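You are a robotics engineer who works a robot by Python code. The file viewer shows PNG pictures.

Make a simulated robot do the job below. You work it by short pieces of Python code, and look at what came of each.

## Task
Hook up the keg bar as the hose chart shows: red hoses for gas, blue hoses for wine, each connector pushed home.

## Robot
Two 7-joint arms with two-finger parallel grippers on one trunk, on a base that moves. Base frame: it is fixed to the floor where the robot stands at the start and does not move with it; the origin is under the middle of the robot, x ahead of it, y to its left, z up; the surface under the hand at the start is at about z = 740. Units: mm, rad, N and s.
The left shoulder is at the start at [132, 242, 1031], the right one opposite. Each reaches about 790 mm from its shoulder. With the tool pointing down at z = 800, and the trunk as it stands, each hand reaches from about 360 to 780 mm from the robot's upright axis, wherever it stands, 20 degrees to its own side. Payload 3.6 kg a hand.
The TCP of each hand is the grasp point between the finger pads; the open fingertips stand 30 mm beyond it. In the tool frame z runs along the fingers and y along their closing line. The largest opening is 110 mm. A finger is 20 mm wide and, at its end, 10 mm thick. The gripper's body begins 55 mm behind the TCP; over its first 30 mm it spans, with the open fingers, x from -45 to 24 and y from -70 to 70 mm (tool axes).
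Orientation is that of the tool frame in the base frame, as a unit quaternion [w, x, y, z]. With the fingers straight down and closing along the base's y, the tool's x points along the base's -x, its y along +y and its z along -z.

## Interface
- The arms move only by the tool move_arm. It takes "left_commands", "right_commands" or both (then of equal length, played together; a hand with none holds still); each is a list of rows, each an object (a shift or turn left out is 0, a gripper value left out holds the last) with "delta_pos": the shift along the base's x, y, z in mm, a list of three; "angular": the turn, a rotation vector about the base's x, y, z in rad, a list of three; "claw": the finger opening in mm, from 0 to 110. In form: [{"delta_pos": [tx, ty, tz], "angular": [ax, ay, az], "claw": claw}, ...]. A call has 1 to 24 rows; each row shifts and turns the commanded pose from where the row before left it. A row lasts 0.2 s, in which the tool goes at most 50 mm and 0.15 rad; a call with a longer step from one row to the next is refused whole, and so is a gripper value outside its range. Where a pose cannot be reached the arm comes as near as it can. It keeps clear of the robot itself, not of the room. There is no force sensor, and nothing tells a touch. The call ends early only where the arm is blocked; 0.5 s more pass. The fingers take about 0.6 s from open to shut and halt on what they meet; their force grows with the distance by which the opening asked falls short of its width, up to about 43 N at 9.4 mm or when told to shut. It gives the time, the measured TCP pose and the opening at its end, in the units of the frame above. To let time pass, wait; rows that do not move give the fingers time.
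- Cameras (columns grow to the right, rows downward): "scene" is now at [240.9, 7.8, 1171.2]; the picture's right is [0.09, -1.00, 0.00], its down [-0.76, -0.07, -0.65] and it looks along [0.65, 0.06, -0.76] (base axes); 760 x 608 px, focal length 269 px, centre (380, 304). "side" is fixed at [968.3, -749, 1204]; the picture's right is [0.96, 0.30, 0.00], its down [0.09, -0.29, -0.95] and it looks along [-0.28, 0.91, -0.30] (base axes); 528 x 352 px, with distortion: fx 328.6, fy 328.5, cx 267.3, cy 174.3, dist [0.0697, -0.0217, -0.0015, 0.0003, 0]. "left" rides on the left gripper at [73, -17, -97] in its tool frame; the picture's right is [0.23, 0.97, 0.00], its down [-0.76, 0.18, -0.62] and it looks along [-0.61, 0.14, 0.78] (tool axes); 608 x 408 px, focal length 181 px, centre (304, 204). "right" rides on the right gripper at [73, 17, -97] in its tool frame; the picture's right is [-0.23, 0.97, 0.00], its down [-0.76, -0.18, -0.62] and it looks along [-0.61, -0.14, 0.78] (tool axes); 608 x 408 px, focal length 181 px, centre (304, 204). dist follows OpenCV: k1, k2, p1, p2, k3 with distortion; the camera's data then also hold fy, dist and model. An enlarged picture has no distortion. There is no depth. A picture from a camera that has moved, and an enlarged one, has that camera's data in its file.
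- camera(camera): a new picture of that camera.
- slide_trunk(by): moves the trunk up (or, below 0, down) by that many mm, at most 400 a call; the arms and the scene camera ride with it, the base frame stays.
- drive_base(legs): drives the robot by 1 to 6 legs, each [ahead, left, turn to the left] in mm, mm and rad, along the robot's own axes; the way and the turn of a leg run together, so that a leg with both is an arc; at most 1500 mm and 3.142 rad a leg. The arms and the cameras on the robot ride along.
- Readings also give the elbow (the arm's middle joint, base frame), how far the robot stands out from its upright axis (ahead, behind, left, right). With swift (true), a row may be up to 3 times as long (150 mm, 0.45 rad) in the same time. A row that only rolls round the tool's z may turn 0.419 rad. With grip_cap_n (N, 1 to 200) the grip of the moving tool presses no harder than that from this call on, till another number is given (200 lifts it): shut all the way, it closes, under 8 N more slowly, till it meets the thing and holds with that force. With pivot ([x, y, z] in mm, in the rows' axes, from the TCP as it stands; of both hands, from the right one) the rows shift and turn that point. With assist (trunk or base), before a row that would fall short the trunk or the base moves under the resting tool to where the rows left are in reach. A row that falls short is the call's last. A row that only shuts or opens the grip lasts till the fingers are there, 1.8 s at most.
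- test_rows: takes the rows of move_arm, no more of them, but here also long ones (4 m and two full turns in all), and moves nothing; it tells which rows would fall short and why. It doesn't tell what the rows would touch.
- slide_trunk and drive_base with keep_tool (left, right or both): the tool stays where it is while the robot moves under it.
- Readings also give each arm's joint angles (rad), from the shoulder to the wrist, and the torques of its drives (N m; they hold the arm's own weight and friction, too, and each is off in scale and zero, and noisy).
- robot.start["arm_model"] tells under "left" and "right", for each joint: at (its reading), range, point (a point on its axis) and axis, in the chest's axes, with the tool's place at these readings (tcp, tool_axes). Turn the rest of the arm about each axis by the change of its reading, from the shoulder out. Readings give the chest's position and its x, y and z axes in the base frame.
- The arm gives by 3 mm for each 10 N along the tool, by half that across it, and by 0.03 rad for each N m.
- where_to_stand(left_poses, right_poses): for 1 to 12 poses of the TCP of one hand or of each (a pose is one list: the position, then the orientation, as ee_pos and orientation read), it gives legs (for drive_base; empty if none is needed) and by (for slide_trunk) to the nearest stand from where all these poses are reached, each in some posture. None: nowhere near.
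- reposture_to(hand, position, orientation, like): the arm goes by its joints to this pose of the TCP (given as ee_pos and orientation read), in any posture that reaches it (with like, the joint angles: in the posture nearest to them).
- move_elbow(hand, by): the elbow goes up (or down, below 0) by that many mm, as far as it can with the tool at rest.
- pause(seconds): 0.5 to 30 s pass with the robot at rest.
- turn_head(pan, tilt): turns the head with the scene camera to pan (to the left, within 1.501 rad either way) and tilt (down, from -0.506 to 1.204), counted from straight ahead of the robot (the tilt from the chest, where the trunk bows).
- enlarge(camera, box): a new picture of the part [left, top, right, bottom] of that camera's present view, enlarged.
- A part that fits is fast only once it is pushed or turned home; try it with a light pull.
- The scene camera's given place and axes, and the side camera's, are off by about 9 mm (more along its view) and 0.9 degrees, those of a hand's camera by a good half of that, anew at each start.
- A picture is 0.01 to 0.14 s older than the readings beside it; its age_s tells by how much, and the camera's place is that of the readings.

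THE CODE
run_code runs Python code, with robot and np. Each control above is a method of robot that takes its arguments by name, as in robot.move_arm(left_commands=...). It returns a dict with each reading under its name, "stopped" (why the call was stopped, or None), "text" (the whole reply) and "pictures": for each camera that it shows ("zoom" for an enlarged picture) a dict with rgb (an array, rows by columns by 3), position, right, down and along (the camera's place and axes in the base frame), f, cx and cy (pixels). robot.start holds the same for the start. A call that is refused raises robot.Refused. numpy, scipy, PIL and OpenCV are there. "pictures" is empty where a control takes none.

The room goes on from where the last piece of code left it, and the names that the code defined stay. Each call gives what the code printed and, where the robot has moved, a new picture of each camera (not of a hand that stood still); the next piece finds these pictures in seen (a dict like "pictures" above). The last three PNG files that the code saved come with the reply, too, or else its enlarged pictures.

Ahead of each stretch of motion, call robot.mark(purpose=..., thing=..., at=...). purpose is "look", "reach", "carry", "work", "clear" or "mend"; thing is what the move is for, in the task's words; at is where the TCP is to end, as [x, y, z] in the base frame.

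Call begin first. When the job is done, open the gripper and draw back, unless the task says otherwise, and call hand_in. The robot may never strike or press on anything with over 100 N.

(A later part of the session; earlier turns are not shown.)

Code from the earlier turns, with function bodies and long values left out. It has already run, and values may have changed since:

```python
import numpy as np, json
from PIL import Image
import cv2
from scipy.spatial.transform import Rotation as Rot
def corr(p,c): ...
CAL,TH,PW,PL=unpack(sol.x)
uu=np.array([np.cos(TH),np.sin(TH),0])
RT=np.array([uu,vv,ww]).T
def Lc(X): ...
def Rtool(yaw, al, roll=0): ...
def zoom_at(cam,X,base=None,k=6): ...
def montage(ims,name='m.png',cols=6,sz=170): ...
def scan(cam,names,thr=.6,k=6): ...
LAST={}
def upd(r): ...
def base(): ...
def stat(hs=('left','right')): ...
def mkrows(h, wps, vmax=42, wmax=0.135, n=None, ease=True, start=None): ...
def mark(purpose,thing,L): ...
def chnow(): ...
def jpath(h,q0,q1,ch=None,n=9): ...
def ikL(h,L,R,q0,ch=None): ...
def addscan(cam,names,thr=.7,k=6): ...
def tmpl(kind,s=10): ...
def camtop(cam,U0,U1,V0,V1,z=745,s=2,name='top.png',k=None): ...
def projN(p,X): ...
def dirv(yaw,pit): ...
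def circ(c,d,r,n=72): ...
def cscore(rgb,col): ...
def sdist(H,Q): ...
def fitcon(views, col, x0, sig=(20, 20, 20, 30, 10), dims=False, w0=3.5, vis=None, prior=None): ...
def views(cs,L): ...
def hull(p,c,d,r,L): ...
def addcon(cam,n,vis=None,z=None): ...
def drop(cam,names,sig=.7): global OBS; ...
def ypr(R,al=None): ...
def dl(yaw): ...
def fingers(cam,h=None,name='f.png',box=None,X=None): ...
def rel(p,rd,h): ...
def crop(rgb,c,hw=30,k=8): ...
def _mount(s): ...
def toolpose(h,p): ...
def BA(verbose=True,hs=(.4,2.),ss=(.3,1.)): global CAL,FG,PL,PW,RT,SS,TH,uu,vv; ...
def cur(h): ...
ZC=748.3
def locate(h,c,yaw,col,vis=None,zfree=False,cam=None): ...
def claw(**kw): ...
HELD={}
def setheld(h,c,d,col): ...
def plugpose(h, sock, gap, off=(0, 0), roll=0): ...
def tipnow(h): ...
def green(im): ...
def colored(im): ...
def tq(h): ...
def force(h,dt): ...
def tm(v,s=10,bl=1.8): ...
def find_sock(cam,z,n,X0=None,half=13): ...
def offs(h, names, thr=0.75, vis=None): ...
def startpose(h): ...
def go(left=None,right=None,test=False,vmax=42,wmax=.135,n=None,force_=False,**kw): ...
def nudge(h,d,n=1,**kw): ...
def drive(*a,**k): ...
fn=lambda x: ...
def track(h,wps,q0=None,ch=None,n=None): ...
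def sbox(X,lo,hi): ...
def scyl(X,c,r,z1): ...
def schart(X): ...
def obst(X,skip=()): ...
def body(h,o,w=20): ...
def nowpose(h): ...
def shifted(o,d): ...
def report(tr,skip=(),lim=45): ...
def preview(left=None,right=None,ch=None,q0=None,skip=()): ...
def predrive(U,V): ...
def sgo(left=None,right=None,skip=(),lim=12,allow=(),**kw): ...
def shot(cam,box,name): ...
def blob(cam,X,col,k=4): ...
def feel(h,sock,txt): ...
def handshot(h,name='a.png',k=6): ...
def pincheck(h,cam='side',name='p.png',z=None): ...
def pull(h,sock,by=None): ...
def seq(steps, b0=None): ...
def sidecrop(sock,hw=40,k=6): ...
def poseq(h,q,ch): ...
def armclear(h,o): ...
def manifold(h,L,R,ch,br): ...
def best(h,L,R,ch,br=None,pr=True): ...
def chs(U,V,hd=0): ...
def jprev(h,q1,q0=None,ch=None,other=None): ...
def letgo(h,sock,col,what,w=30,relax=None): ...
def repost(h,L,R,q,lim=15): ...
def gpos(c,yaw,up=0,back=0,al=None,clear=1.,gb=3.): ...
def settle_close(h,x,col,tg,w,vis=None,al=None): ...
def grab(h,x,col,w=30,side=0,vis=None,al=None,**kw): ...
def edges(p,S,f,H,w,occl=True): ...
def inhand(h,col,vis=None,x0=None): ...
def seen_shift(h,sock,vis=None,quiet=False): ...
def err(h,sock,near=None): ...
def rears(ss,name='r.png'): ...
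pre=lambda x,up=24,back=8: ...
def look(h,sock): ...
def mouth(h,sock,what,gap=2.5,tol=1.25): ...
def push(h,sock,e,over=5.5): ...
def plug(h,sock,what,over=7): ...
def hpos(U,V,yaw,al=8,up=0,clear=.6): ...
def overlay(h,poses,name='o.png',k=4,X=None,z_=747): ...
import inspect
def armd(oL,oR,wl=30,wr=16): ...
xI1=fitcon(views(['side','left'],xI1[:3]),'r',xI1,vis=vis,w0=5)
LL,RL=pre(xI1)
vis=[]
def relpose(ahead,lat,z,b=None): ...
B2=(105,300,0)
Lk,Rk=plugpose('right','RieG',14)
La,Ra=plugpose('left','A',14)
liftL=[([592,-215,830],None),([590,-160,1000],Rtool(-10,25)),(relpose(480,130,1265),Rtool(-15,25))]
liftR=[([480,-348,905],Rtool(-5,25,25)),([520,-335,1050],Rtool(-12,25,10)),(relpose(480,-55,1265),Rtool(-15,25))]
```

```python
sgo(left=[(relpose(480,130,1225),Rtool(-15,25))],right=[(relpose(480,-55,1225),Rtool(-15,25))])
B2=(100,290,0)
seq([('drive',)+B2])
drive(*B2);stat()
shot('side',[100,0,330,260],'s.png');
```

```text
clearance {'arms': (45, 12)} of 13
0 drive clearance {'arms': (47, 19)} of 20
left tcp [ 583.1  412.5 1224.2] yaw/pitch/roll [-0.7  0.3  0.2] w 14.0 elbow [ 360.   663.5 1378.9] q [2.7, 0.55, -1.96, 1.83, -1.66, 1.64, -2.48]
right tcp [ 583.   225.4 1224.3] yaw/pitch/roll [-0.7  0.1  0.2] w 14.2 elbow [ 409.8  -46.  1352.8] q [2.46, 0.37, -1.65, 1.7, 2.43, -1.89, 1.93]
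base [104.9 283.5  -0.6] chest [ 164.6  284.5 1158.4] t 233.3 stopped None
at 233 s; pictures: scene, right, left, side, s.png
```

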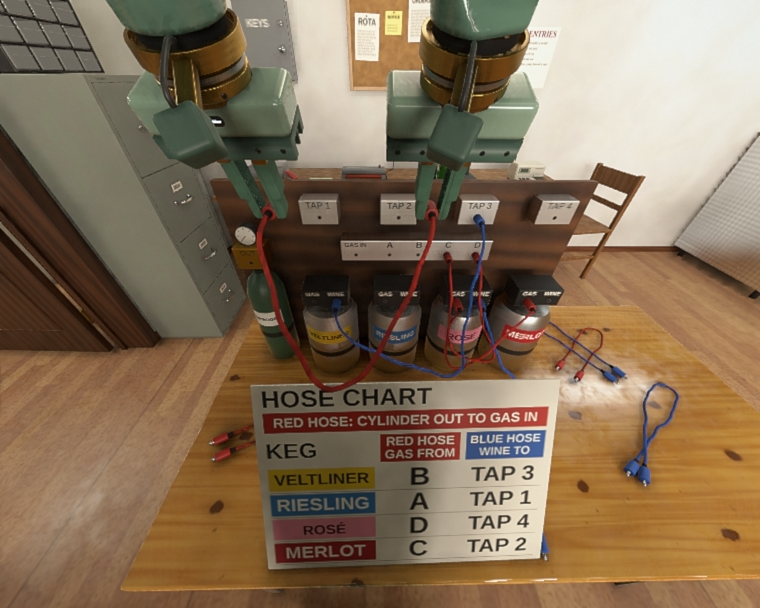

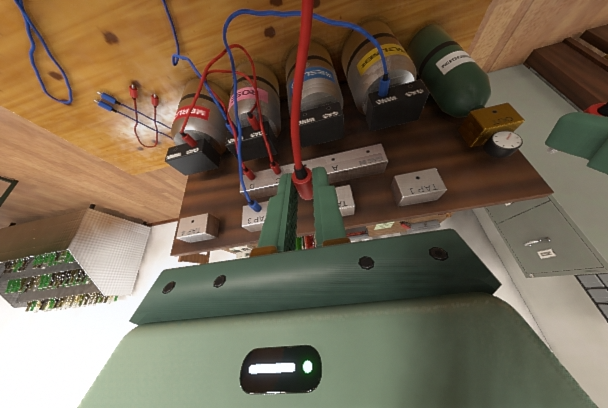

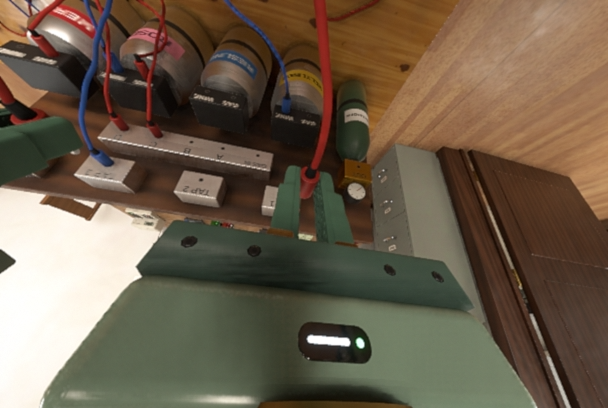

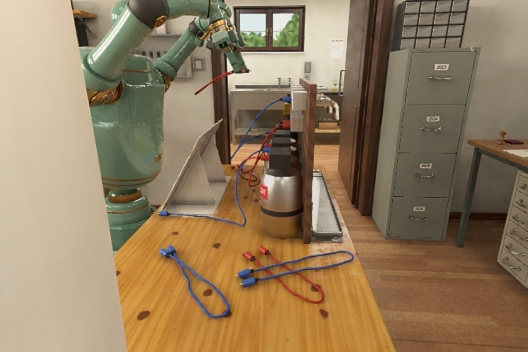

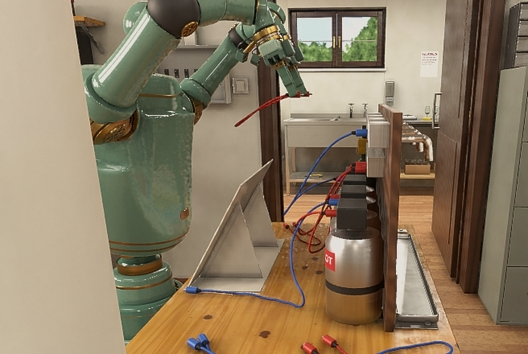

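```python
Lk,Rk=plugpose('right','RieG',14)
sgo(left=[([690,440,1205],Rtool(0,25)),([692,452,1090],Rtool(0,25))],right=[([685,255,1195],Rk),(Lk+[12,0,80],Rk),(Lk+[3,0,20],Rk),(Lk,Rk)],skip=('RieG',),vmax=34)
IH=look('right','RieG');stat()
```

```text
clearance {'arms': (38, 6), ('right', 'keg'): (25, 'finger', 14), ('right', 'chart'): (36, 'cam', 16)} of 17
right in hand [-2.1, 0.08, 27.53] tilt 24.4 skew 0.0
  RieG 0.90 [1.2 1.3]; (RieW 0.38); (A 0.60); (IN 0.67); (B 0.23) -> [0.6 1.1 0.9]
tip - socket [-15.7  -0.3  -0.8]
px/mm 12.64116937689476
left tcp [ 692.5  450.6 1088.4] yaw/pitch/roll [-0.3 -0.1  0.1] w 14.0 elbow [ 423.4  669.7 1301.6] q [2.35, 0.56, -2.08, 1.68, -1.85, 1.36, -2.46]
right tcp [665.8 269.7 983.7] yaw/pitch/roll [-0.1 -0.2  0.1] w 14.2 elbow [ 488.    -0.7 1205.5] q [1.94, 0.21, -1.81, 1.59, 1.77, -1.53, 1.88]
base [104.9 283.4  -0.6] chest [ 164.6  284.8 1158.4] t 236.2 stopped None
at 236 s; pictures: scene, right, left, side, m.png, p.png
```

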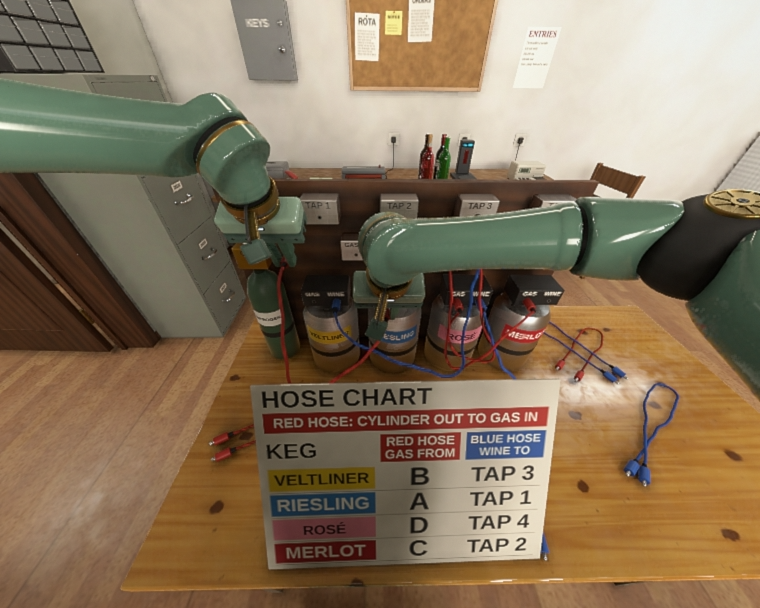

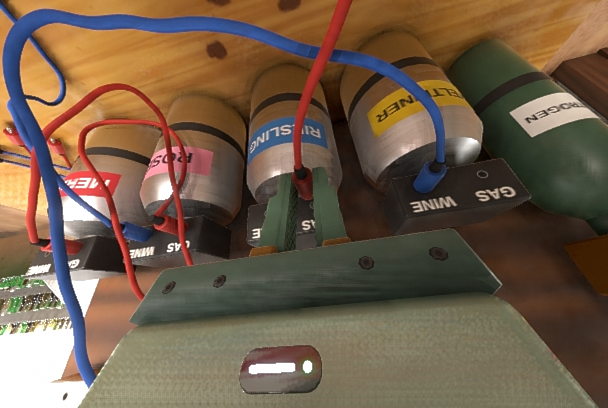

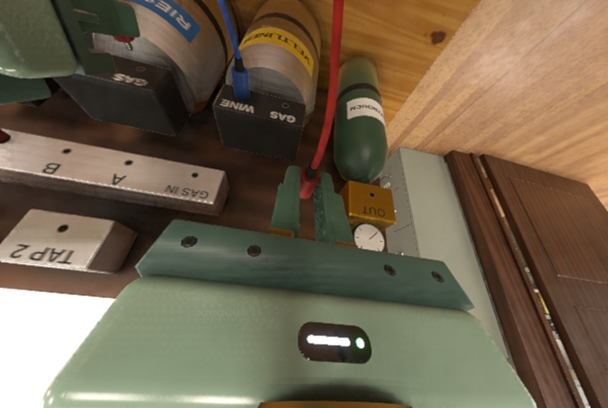

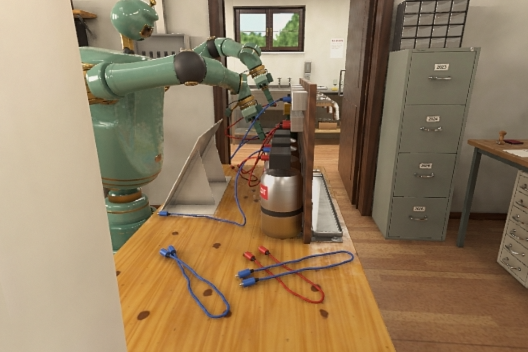

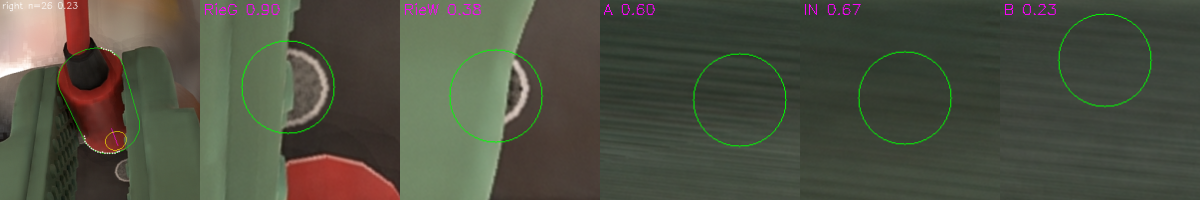

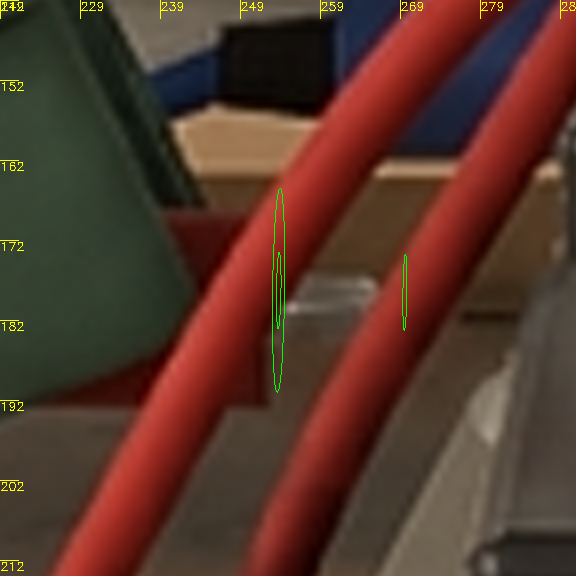

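```python
old={k:PL[k].copy() for k in('OUT','IN','A','B','RieG','VelG','RieW','T1','T2')}
v=addscan('left',['OUT','IN','A','B','VelG','RieG','T2']);montage(v,'sc.png',cols=7,sz=170)
BA()
for k in old: print(k,PL[k],(PL[k]-old[k]).round(2))
def othercheck(h,sock,cam,name='oc.png',k=6):
    H=HELD[h];P,R=cur(h);c=P+R@H['c'];d=R@H['d']
    z=zoom_at(cam,(c+PW[sock])/2,k=k);p=corr(z,CAL[cam]);s=2;im=cv2.resize(z['rgb'],None,fx=s,fy=s,interpolation=cv2.INTER_CUBIC)
    for X,col in((circ(c+d*13,d,8),(0,255,0)),(circ(c+d*23,d,3),(0,255,0)),(circ(c+d*13,d,3),(0,255,0)),(circ(PW[sock],uu,3.5),(255,0,255))):
        cv2.polylines(im,[np.round(projN(p,X)*s).astype(np.int32)],True,col,1)
    Image.fromarray(im).save(name)
othercheck('right','RieG','left');print(tipnow('right')-PL['RieG'])
```

```text
left OUT 0.93 [ 0.  -0.3 -0.8]
left IN 0.98 [-0.  -0.4 -0.8]
left A 0.99 [-0.  -0.4 -0.8]
left B 0.98 [-0.  -0.4 -0.7]
left VelG 0.94 [-0.  -0.4 -0.6]
left RieG 0.91 [-0.   0.1 -0.4]
left T2 0.98 [ 0.   0.  -0.8]
cost 33.6 rms 0.28 finger rms 0.38 [ 9.5  0.9 29.6] th 13.65 states 18
scene [-6.2 -1.  -9.7 -1.6  8.6 -2.7] +- [0.5 0.7 0.6 1.2 0.9 0.8]
right [ 0.1 -2.  -2.  -5.4 -4.6  0. ] +- [0.2 0.3 0.5 1.5 1.3 1. ]
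left [-2.3  0.8 -6.6  1.9 -2.9 -1.6] +- [0.2 0.4 0.6 1.7 1.2 1.1]
side [ 0.2  4.1 -4.9  4.2  3.3  1.8] +- [1.6 2.2 1.6 2.2 1.4 2. ]
keg [717.3 959.2] +- [0.5 0.5] [-79.  -31.   70.9 118.9 220.8 268.8 370.6 418.6]
man [ 777.3 1036.1] +- [0.6 0.5] [ 79.9 139.8 199.7 259.7 329.7]
tap [ 777.4 1116.1] +- [0.6 0.5] [-54.8  94.9 244.7 394.5]
cyl [ 752.1 1032.2] +- [1.1 0.8] [539.2]
con z 748.4
OUT [ 752.1  539.2 1032.2] [ 0.  -0.1 -0.2]
IN [ 777.3  329.7 1036.1] [-0.2 -0.2 -0.1]
A [ 777.3  259.7 1036.1] [-0.2 -0.2 -0.1]
B [ 777.3  199.7 1036.1] [-0.2 -0.2 -0.1]
RieG [717.3 268.8 959.2] [-0.  -0.  -0.1]
VelG [717.3 418.6 959.2] [-0.  -0.2 -0.1]
RieW [717.3 220.8 959.2] [-0.  -0.  -0.1]
T1 [ 777.4  394.5 1116.1] [-0.  -0.1 -0.2]
T2 [ 777.4  244.7 1116.1] [-0.  -0.1 -0.2]
[-15.1   0.9   0.3]
at 236 s; pictures: sc.png, oc.png
```

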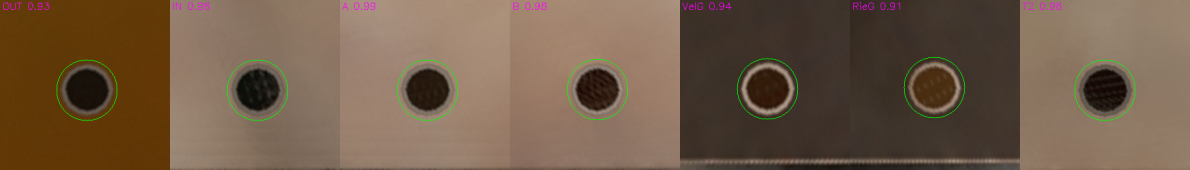

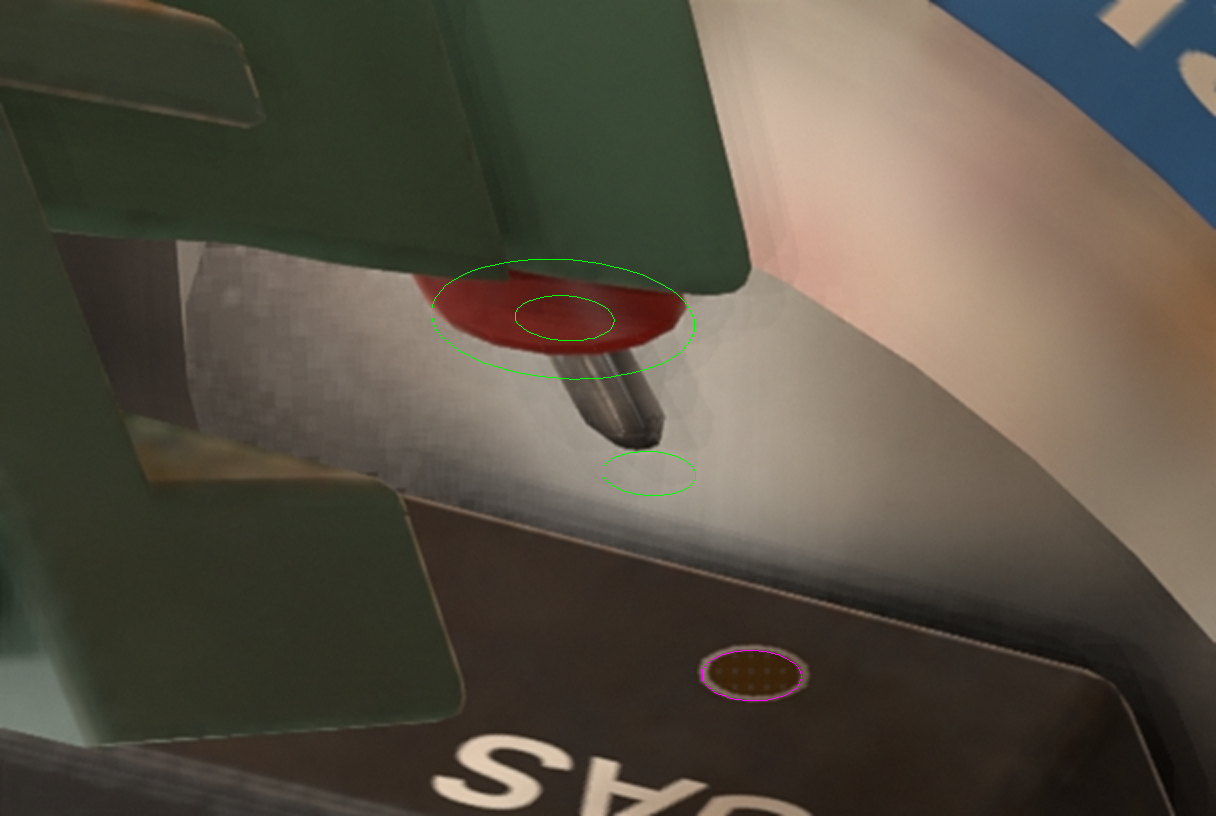

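```python
d,F=plug('right','RieG','red hose into RIESLING gas',over=8)
othercheck('right','RieG','left')
```

```text
RieG 0.87 [ 0.3 -0.1]; RieW 0.87 [ 0.5 -0.1]; (A 0.44); (B 0.40); VelG 0.88 [-0.2  0.2] -> [ 0.3  0.3 -0.2]
right RieG tip - socket [-2.4 -1.1 -2.3]
  (RieG 0.19); RieW 0.89 [ 0.4 -0.3]; (A 0.30); (B 0.23); VelG 0.90 [ 1.1 -0.5] -> [-0.4  0.5 -0.1]
right RieG tip - socket [-2.2  0.3  0.1]
push tip [9.9 0.9 1.5] force [13.4  2.  -1.1]
at 240 s; pictures: scene, right, side, a.png, oc.png
```

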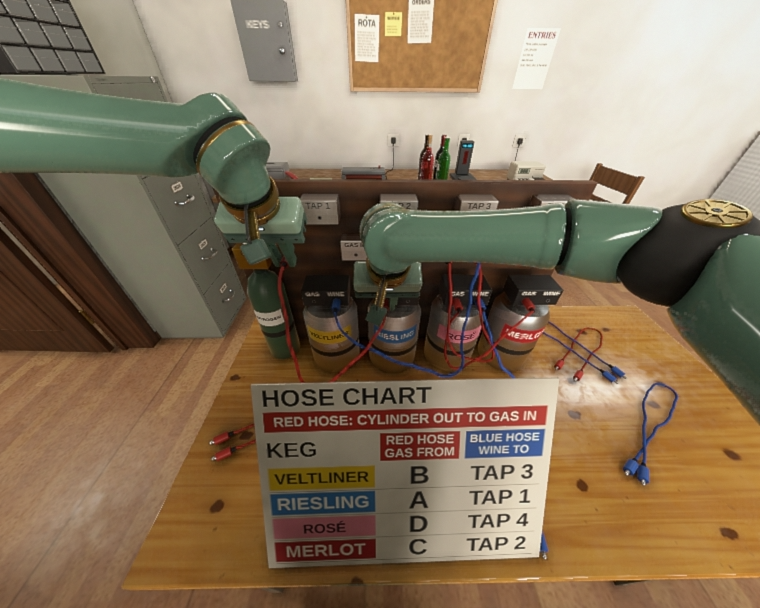

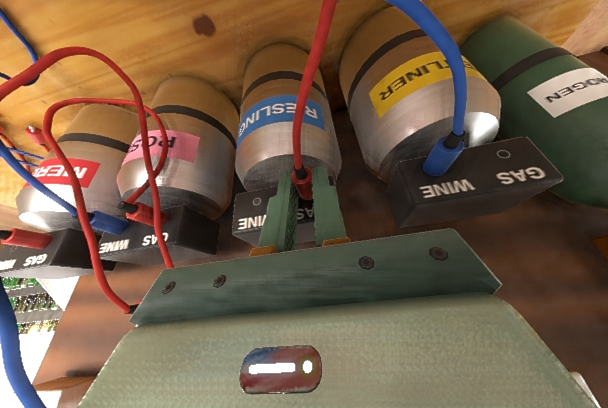

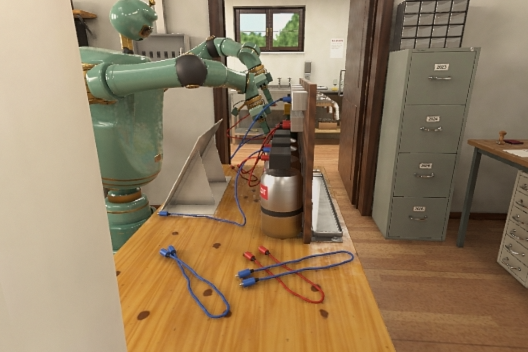

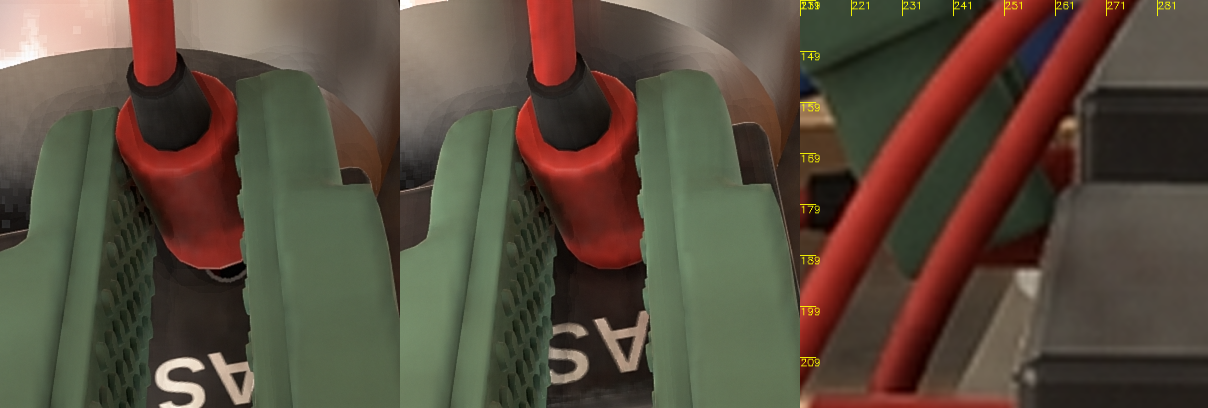

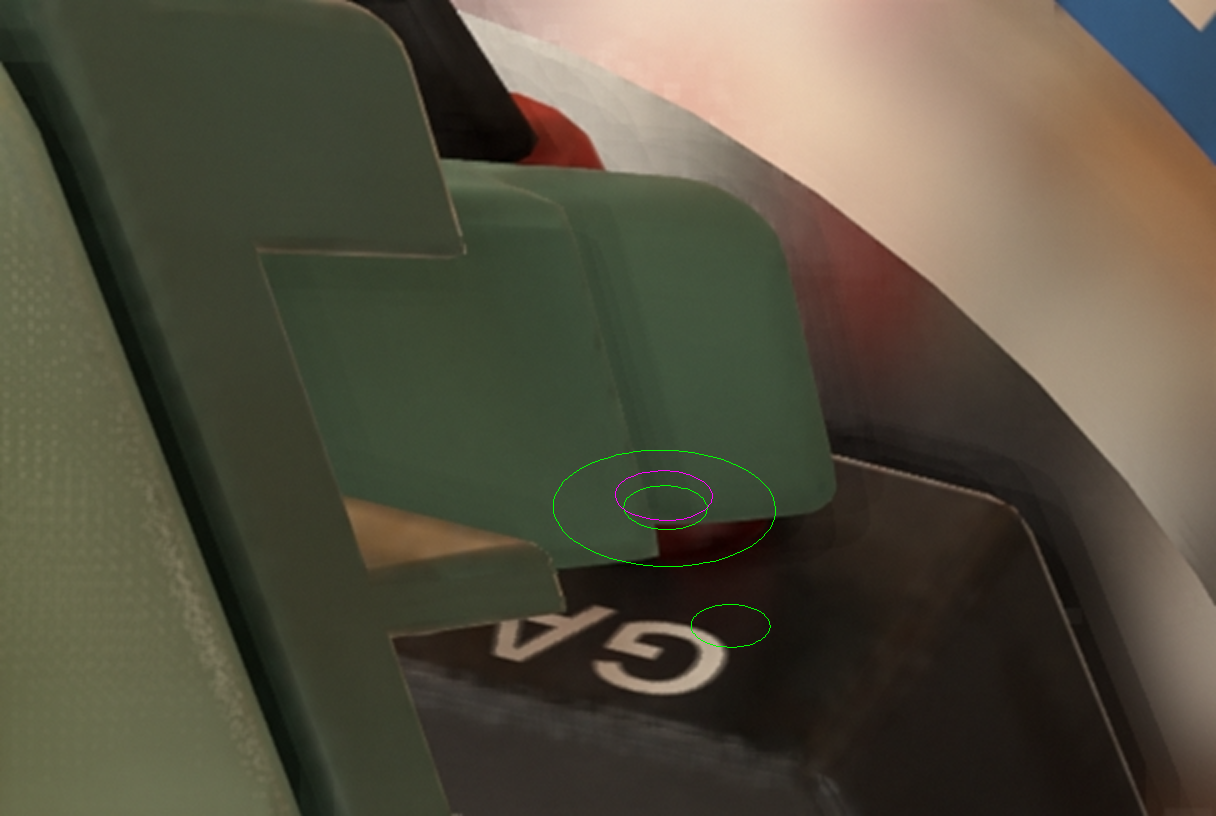

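```python
L0=letgo('right','RieG','r','red hose in RIESLING gas',w=32)
La,Ra=plugpose('left','A',14)
sgo(right=[(L0+[-22,0,48],None),([645,235,1130],None),([625,150,1195],None)],skip=('RieG',))
mark('carry','red hose to outlet A',La)
sgo(right=[([600,70,1215],None)],left=[(La+[-18,70,8],Ra),(La+[-8,12,0],Ra),(La,Ra)],skip=('A',),vmax=30)
IH=look('left','A');stat()
othercheck('left','A','right')
```

```text
clearance {('right', 'keg'): (12, 'finger', 0), 'arms': (44, 2)} of 14
clearance {('left', 'keg'): (36, 'finger', 9), ('left', 'man'): (31, 'finger', 9), ('left', 'tap'): (36, 'body', 9)} of 10
left in hand [-2.79, 0.01, 28.14] tilt 25.0 skew 0.0
  A 0.96 [ 1.4 -0.4]; B 0.99 [ 1.3 -0.2]; IN 0.99 [ 1.8 -0.5]; RieW 0.94 [ 1.  -0.7]; VelG 0.96 [ 2.7 -1.8] -> [-0.5  1.3 -0.1]
tip - socket [-12.5  -0.9  -0.3]
px/mm 13.023837447584258
left tcp [ 726.8  260.2 1060.1] yaw/pitch/roll [-0.1  0.   0.1] w 14.0 elbow [ 478.2  494.  1269.7] q [2.16, -0.02, -2.0, 1.14, -1.8, 1.4, -2.41]
right tcp [ 599.7   70.2 1213.4] yaw/pitch/roll [0.1 0.1 0.1] w 32.0 elbow [ 366.  -160.4 1301.3] q [2.43, 0.8, -1.67, 1.85, 2.39, -1.94, 1.66]
base [104.8 283.4  -0.6] chest [ 166.   284.8 1158.2] t 245.2 stopped None
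at 246 s; pictures: scene, right, left, side, m.png, p.png, oc.png
```

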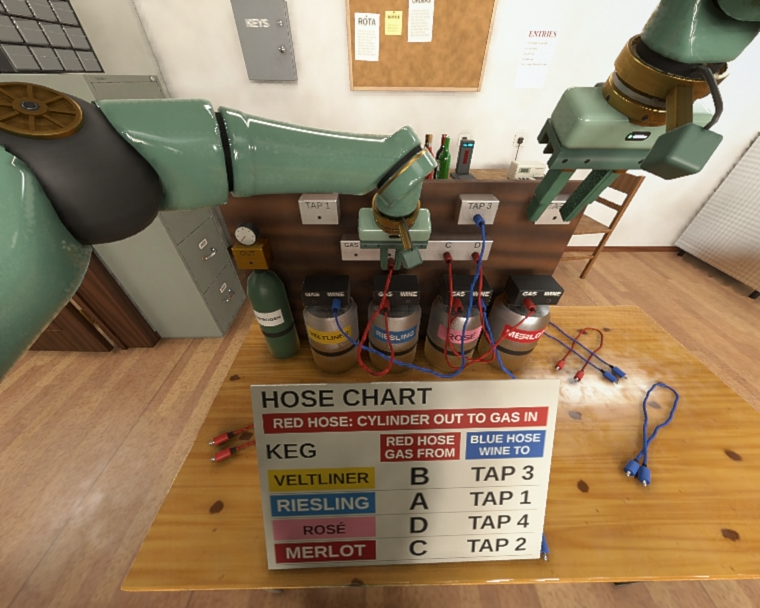

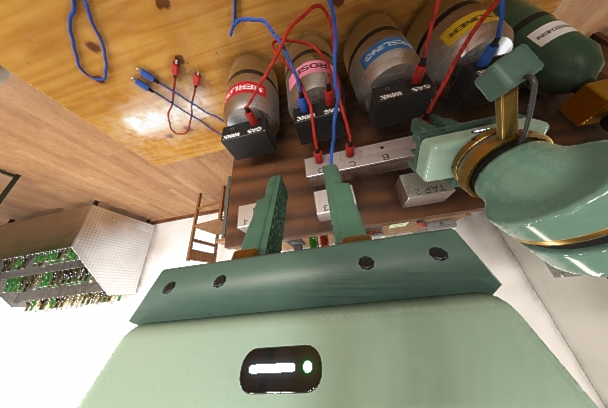

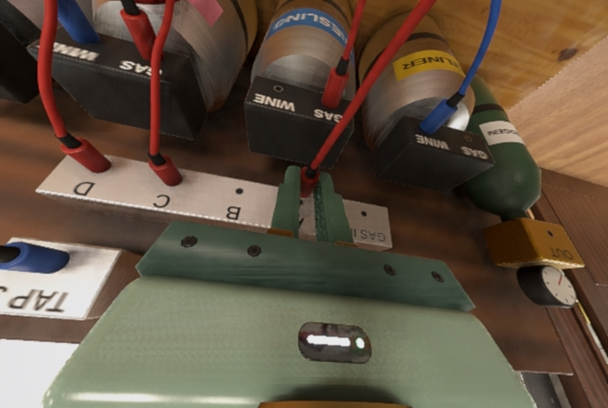

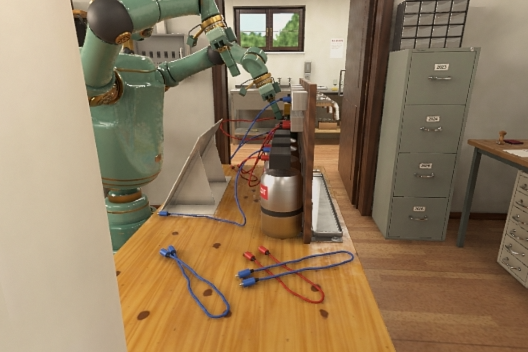

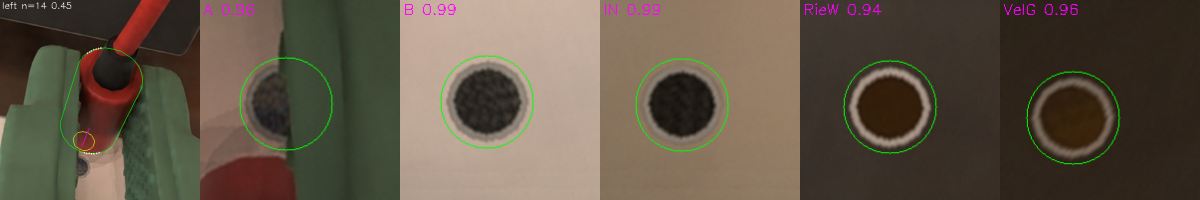

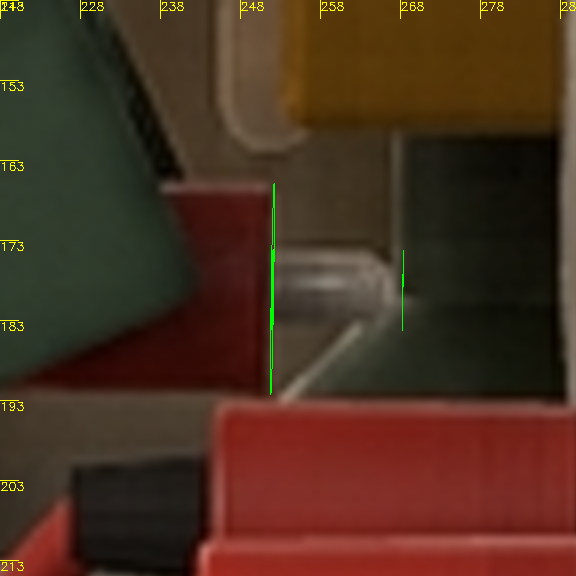

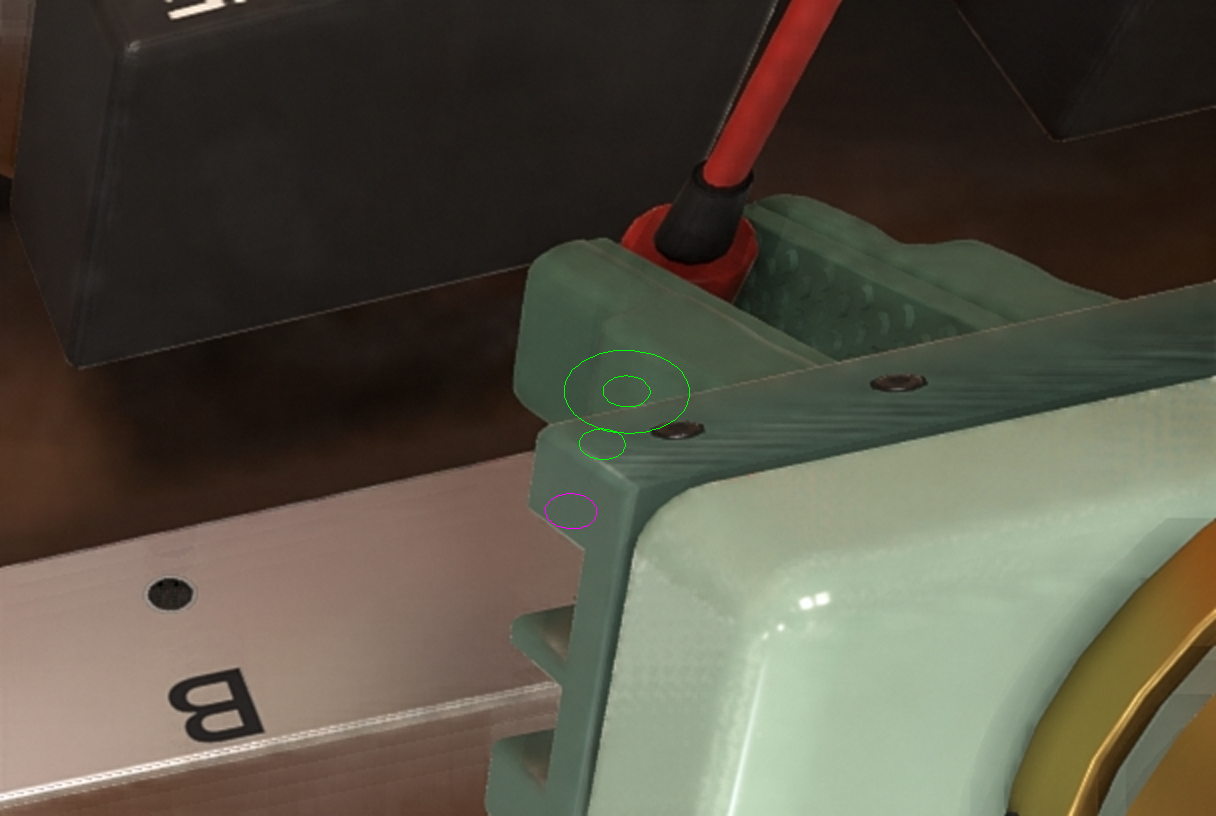

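```python
d,F=plug('left','A','red hose into outlet A',over=7)
```

```text
A 0.85 [-0.9  0.9]; B 0.98 [-0.6  0.5]; IN 0.98 [-1.1  0.4]; RieW 0.92 [-0.7  1. ]; VelG 0.92 [-1.9  1.1] -> [ 0.5 -0.8  0.4]
left A tip - socket [-2.3 -0.9 -0.7]
push tip [ 9.7 -0.1 -0.9] force [13.4 -5.7  0.7]
at 248 s; pictures: scene, left, side, a.png
```

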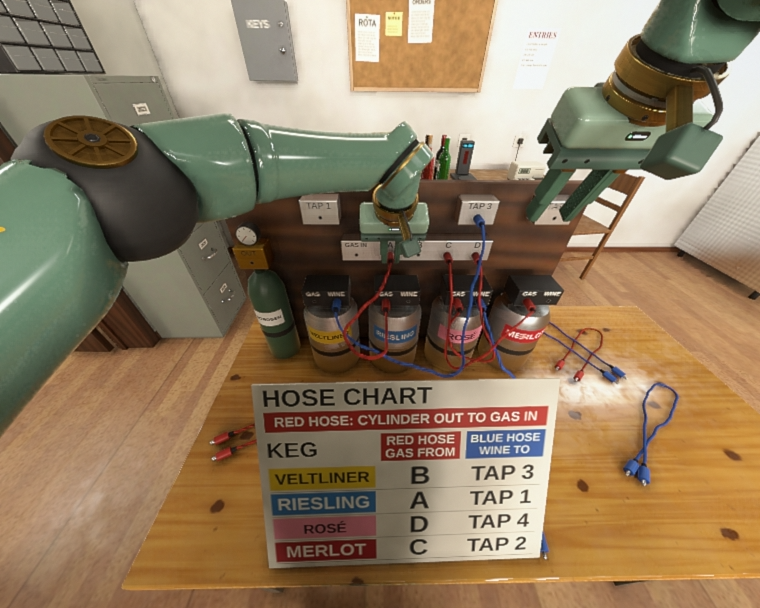

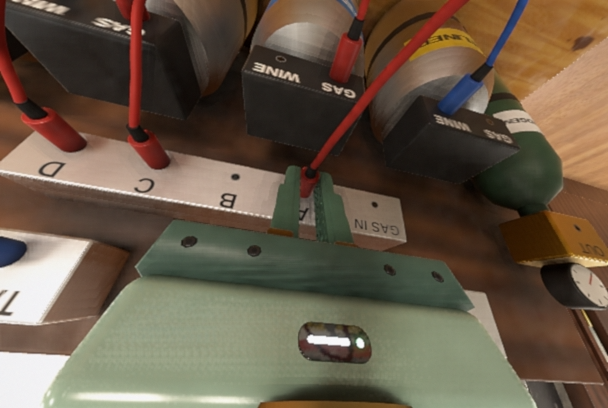

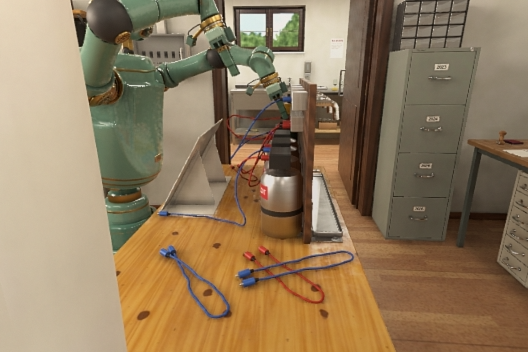

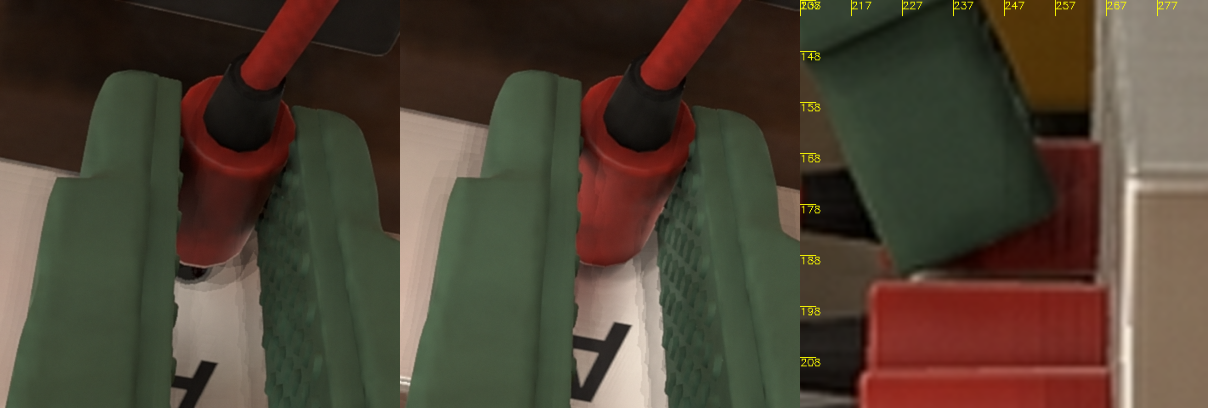

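```python
camtop('scene',380,760,380,720,z=748,s=2,name='top.png')
vis=[]
xH1=locate('left',[500,590,ZC],108,'r',vis,cam='scene');xH2=locate('left',[540,592,ZC],108,'r',vis,cam='scene');print(xH1,xH2);montage(vis,cols=4,sz=250)
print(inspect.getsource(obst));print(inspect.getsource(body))
print(LAST['text'][-900:])
```

```text
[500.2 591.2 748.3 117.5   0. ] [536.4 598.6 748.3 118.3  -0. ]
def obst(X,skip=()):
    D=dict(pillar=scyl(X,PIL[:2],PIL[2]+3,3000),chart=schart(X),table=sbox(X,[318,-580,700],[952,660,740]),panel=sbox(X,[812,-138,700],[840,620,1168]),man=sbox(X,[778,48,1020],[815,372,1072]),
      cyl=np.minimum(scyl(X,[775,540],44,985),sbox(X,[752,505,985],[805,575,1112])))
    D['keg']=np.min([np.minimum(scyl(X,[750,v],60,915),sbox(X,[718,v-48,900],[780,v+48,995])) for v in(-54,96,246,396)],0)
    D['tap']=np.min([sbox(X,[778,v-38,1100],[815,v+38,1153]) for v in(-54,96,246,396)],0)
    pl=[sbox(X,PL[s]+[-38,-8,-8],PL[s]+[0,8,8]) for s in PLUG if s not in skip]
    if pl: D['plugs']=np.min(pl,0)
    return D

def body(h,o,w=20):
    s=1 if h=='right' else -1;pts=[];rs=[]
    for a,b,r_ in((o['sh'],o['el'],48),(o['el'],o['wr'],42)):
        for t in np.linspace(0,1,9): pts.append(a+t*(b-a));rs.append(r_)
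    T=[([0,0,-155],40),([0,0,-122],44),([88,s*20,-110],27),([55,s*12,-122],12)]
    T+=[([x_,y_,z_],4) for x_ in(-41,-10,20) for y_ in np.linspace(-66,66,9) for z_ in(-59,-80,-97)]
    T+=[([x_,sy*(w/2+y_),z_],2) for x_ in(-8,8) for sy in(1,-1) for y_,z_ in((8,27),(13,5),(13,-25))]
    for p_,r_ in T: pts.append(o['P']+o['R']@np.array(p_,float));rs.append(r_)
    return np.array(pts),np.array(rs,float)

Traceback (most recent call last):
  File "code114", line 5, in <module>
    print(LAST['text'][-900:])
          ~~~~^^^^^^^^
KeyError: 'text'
at 248 s; pictures: top.png, m.png
```

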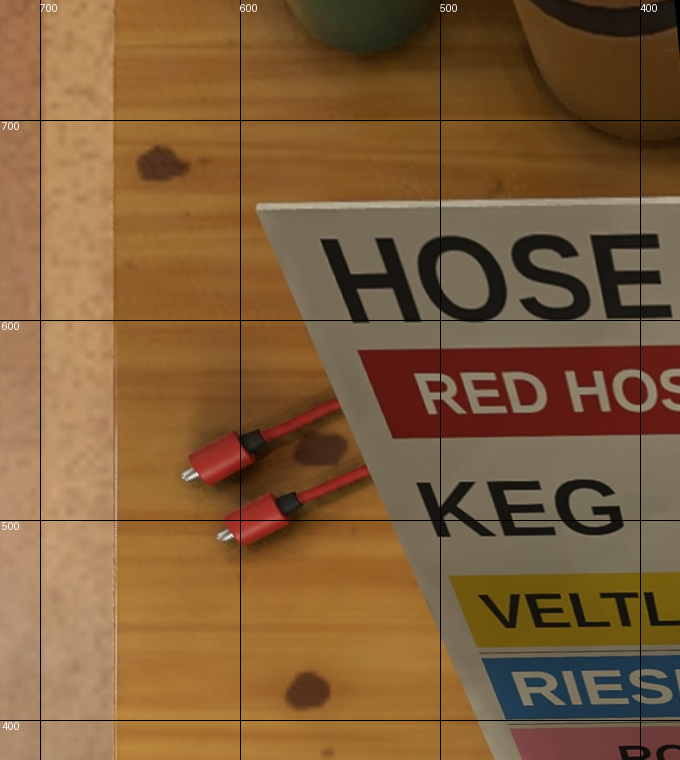

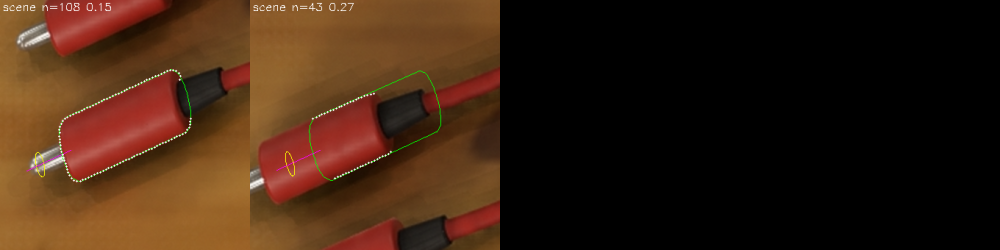

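```python
xH2=locate('left',[531,609,ZC],118,'r',None,cam='scene');print(xH2)
print({k:v for k,v in LAST.items() if 'stand' in k or 'out' in k})
for B in((90,600,0),(90,680,0),(90,560,20),(60,520,30),(100,450,20),(100,760,0)):
    print(B);ch=chs(*B)
    best('left',gpos(xH1,xH1[3]),Rtool(xH1[3],25),ch);best('right',gpos(xH2,xH2[3]),Rtool(xH2[3],25),ch)
```

```text
[530.9 608.8 748.3 118.5   0. ]
{'stands out': [671.0, 315.0, 300.0, 511.0], "right joints allow a turn about the tool's z of": [1.745, -5.236], "left joints allow a turn about the tool's z of": [0.349, -5.76]}
(90, 600, 0)
left [1.35, -0.14, -1.74, 1.12, -2.53, 2.15, -0.51] clear 37 chart margin 0.26 elbow [ 453.  769. 1029.]
right [1.84, 0.08, -2.46, 1.48, 2.65, -0.59, -1.24] clear 13 chart margin 0.11 elbow [ 487.  350. 1158.]
(90, 680, 0)
left none
right [1.87, 0.3, -2.49, 1.6, 2.59, -0.6, -1.34] clear 11 chart margin 0.08 elbow [ 478.  364. 1165.]
(90, 560, 20)
left none
right [1.79, 0.57, -2.35, 1.8, 1.95, -0.53, -0.63] clear 39 chart margin 0.22 elbow [ 561.  315. 1143.]
(60, 520, 30)
left none
right [1.74, 0.75, -2.27, 1.79, 1.89, -0.6, -0.56] clear 38 chart margin 0.30 elbow [ 562.  304. 1130.]
(100, 450, 20)
left [1.39, -0.15, -1.82, 1.18, -2.57, 2.11, -0.75] clear 37 chart margin 0.25 elbow [ 387.  732. 1038.]
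right [1.62, 0.33, -2.08, 1.57, 1.9, -0.74, -0.41] clear 41 chart margin 0.48 elbow [ 569.  280. 1099.]
(100, 760, 0)
left none
right [1.9, 0.51, -2.54, 1.68, 2.55, -0.64, -1.45] clear 8 chart margin 0.03 elbow [ 465.  380. 1169.]
at 248 s; pictures: 1238_zoom.png
```

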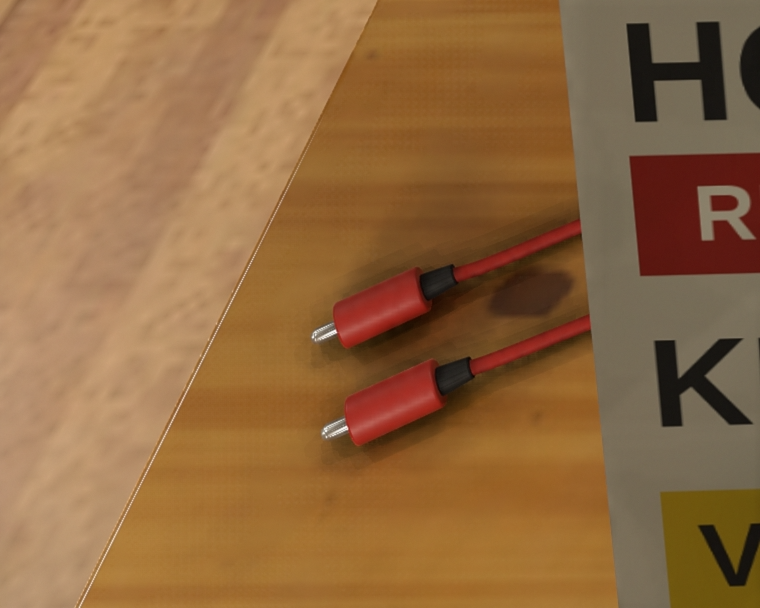

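```python
import itertools,time
def Rcon(yaw,pitch,roll,al=25):
    # tool orientation for a held connector with this yaw, pitch (pin up +) and roll
    return Rot.from_rotvec((RT@dl(yaw-90))*np.radians(pitch)).as_matrix()@Rtool(yaw,al,roll)
c0=np.array([-2.7,0,27.8])
print(Lc(Rcon(90,-20,0)@np.array([-np.cos(np.radians(25)),0,np.sin(np.radians(25))])))
for B in((90,460,10),(90,450,20),(90,500,10),(90,430,5)):
    ch=chs(*B);print(B)
    qL=best('left',gpos(xH1,xH1[3]),Rtool(xH1[3],25),ch);qR=best('right',gpos(xH2,xH2[3]),Rtool(xH2[3],25),ch)
    HELD['right']=dict(HELD['left'])
    for h,s in(('left','OUT'),('right','IN')): print(s,end=' ');best(h,*plugpose(h,s,-10),ch)
    HELD.pop('right')
    if qL is None or qR is None: continue
    oR=poseq('right',qR,ch);out=[]
    for U,V,z,yaw,pit,roll in itertools.product((440,410),(590,),(790,820),(117,90,65),(0,-25),(-25,-45)):
        Rr=Rcon(yaw,pit,roll);L=np.array([U,V,z])-Lc(Rr@c0)
        t=track('left',[(gpos(xH1,xH1[3],up=25),Rtool(xH1[3],25)),(L,Rr)],qL,ch);o=t[-1]
        X,rs=body('left',o);D=obst(X);cl=min((D[k]-rs).min() for k in D)
        out.append((min(armd(o,oR,16,30)[0],cl),(U,V,z,yaw,pit,roll),all(a['ok'] for a in t),armd(o,oR,16,30)[0],round(cl)))
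    for o in sorted(out,key=lambda o:-o[0])[:10]: print('   ',o[1:])
```

```text
[ 0.   0.9 -0.3]
(90, 460, 10)
left [1.48, 0.03, -1.9, 1.35, -2.38, 1.98, -0.53] clear 37 chart margin 0.43 elbow [ 428.  747. 1058.]
right [1.76, -0.01, -2.34, 1.34, 2.47, -0.62, -0.89] clear 22 chart margin 0.23 elbow [ 518.  314. 1134.]
OUT left [2.11, -0.03, -1.94, 1.06, -1.79, 1.36, -2.62] clear 52 cyl margin 0.38 elbow [ 427.  729. 1253.]
IN right [2.14, 0.68, -1.91, 1.54, 1.94, -1.51, 1.48] clear 42 tap margin 0.66 elbow [ 485.  107. 1243.]
    ((410, 590, 820, 65, 0, -45), False, 51, 63)
    ((410, 590, 820, 65, -25, -45), False, 49, 66)
    ((410, 590, 820, 65, 0, -25), True, 48, 61)
    ((410, 590, 820, 65, -25, -25), True, 48, 72)
    ((410, 590, 820, 90, -25, -45), False, 46, 62)
    ((410, 590, 820, 90, -25, -25), True, 45, 47)
    ((410, 590, 790, 65, -25, -25), False, 45, 42)
    ((410, 590, 790, 65, 0, -25), True, 55, 37)
    ((410, 590, 790, 90, -25, -45), False, 59, 36)
    ((410, 590, 790, 65, -25, -45), False, 62, 36)
(90, 450, 20)
left [1.39, -0.17, -1.82, 1.12, -2.57, 2.1, -0.78] clear 37 chart margin 0.23 elbow [ 378.  725. 1039.]
right [1.67, 0.3, -2.16, 1.54, 2.01, -0.68, -0.51] clear 37 chart margin 0.41 elbow [ 560.  290. 1112.]
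OUT left [1.98, -0.33, -1.76, 0.65, -1.91, 1.47, -2.92] clear 52 cyl margin 0.07 elbow [ 393.  681. 1213.]
IN right [2.03, 0.98, -1.7, 1.74, 1.9, -1.75, 1.64] clear 42 tap margin 0.78 elbow [ 514.   88. 1204.]
    ((410, 590, 820, 65, 0, -45), False, 51, 63)
    ((410, 590, 820, 65, -25, -45), False, 49, 66)
    ((410, 590, 820, 65, 0, -25), True, 48, 61)
    ((410, 590, 820, 65, -25, -25), True, 48, 72)
    ((410, 590, 820, 90, -25, -45), False, 46, 62)
    ((410, 590, 820, 90, -25, -25), True, 45, 47)
    ((410, 590, 790, 65, -25, -25), True, 45, 42)
    ((410, 590, 790, 65, 0, -25), True, 55, 37)
    ((410, 590, 790, 90, -25, -45), False, 59, 36)
    ((410, 590, 790, 65, -25, -45), False, 62, 36)
(90, 500, 10)
left [1.42, -0.08, -1.84, 1.23, -2.46, 2.06, -0.57] clear 37 chart margin 0.32 elbow [ 425.  752. 1044.]
right [1.74, 0.14, -2.28, 1.47, 2.29, -0.63, -0.81] clear 25 chart margin 0.28 elbow [ 526.  309. 1131.]
OUT left [1.94, -0.11, -1.63, 0.94, -2.19, 1.6, -2.71] clear 52 cyl margin 0.29 elbow [ 439.  742. 1209.]
IN right [1.51, 0.71, -0.94, 1.58, 1.78, -2.19, 1.59] clear 42 tap margin 0.68 elbow [ 492.  137. 1109.]
    ((410, 590, 820, 65, 0, -45), False, 51, 63)
    ((410, 590, 820, 65, -25, -45), False, 49, 66)
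    ((410, 590, 820, 65, 0, -25), True, 48, 61)
    ((410, 590, 820, 65, -25, -25), True, 48, 72)
    ((410, 590, 820, 90, -25, -45), True, 46, 62)
    ((410, 590, 820, 90, -25, -25), True, 45, 47)
    ((410, 590, 790, 65, -25, -25), True, 45, 42)
    ((410, 590, 790, 65, 0, -25), True, 55, 37)
    ((410, 590, 790, 90, -25, -45), False, 59, 36)
    ((410, 590, 790, 65, -25, -45), False, 62, 36)
(90, 430, 5)
left [1.53, 0.23, -1.96, 1.52, -2.31, 1.9, -0.42] clear 37 chart margin 0.55 elbow [ 448.  748. 1073.]
right [1.73, -0.25, -2.39, 1.08, 2.75, -0.72, -1.04] clear 5 chart margin 0.11 elbow [ 482.  318. 1124.]
OUT left [2.19, 0.18, -2.05, 1.28, -1.75, 1.28, -2.53] clear 52 cyl margin 0.47 elbow [ 436.  735. 1274.]
IN right [2.12, 0.45, -1.9, 1.38, 1.98, -1.47, 1.45] clear 42 tap margin 0.66 elbow [ 480.  111. 1249.]
    ((410, 590, 820, 65, 0, -45), False, 51, 63)
    ((410, 590, 820, 65, -25, -45), False, 49, 66)
    ((410, 590, 820, 65, 0, -25), True, 48, 61)
    ((410, 590, 820, 65, -25, -25), False, 48, 72)
    ((410, 590, 820, 90, -25, -45), False, 46, 62)
    ((410, 590, 820, 90, -25, -25), False, 45, 47)
    ((410, 590, 790, 65, -25, -25), False, 45, 42)
    ((410, 590, 790, 65, 0, -25), False, 55, 37)
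    ((410, 590, 790, 90, -25, -45), False, 59, 36)
    ((410, 590, 790, 65, -25, -45), False, 62, 36)
at 248 s; pictures: none, as the robot has not moved
```

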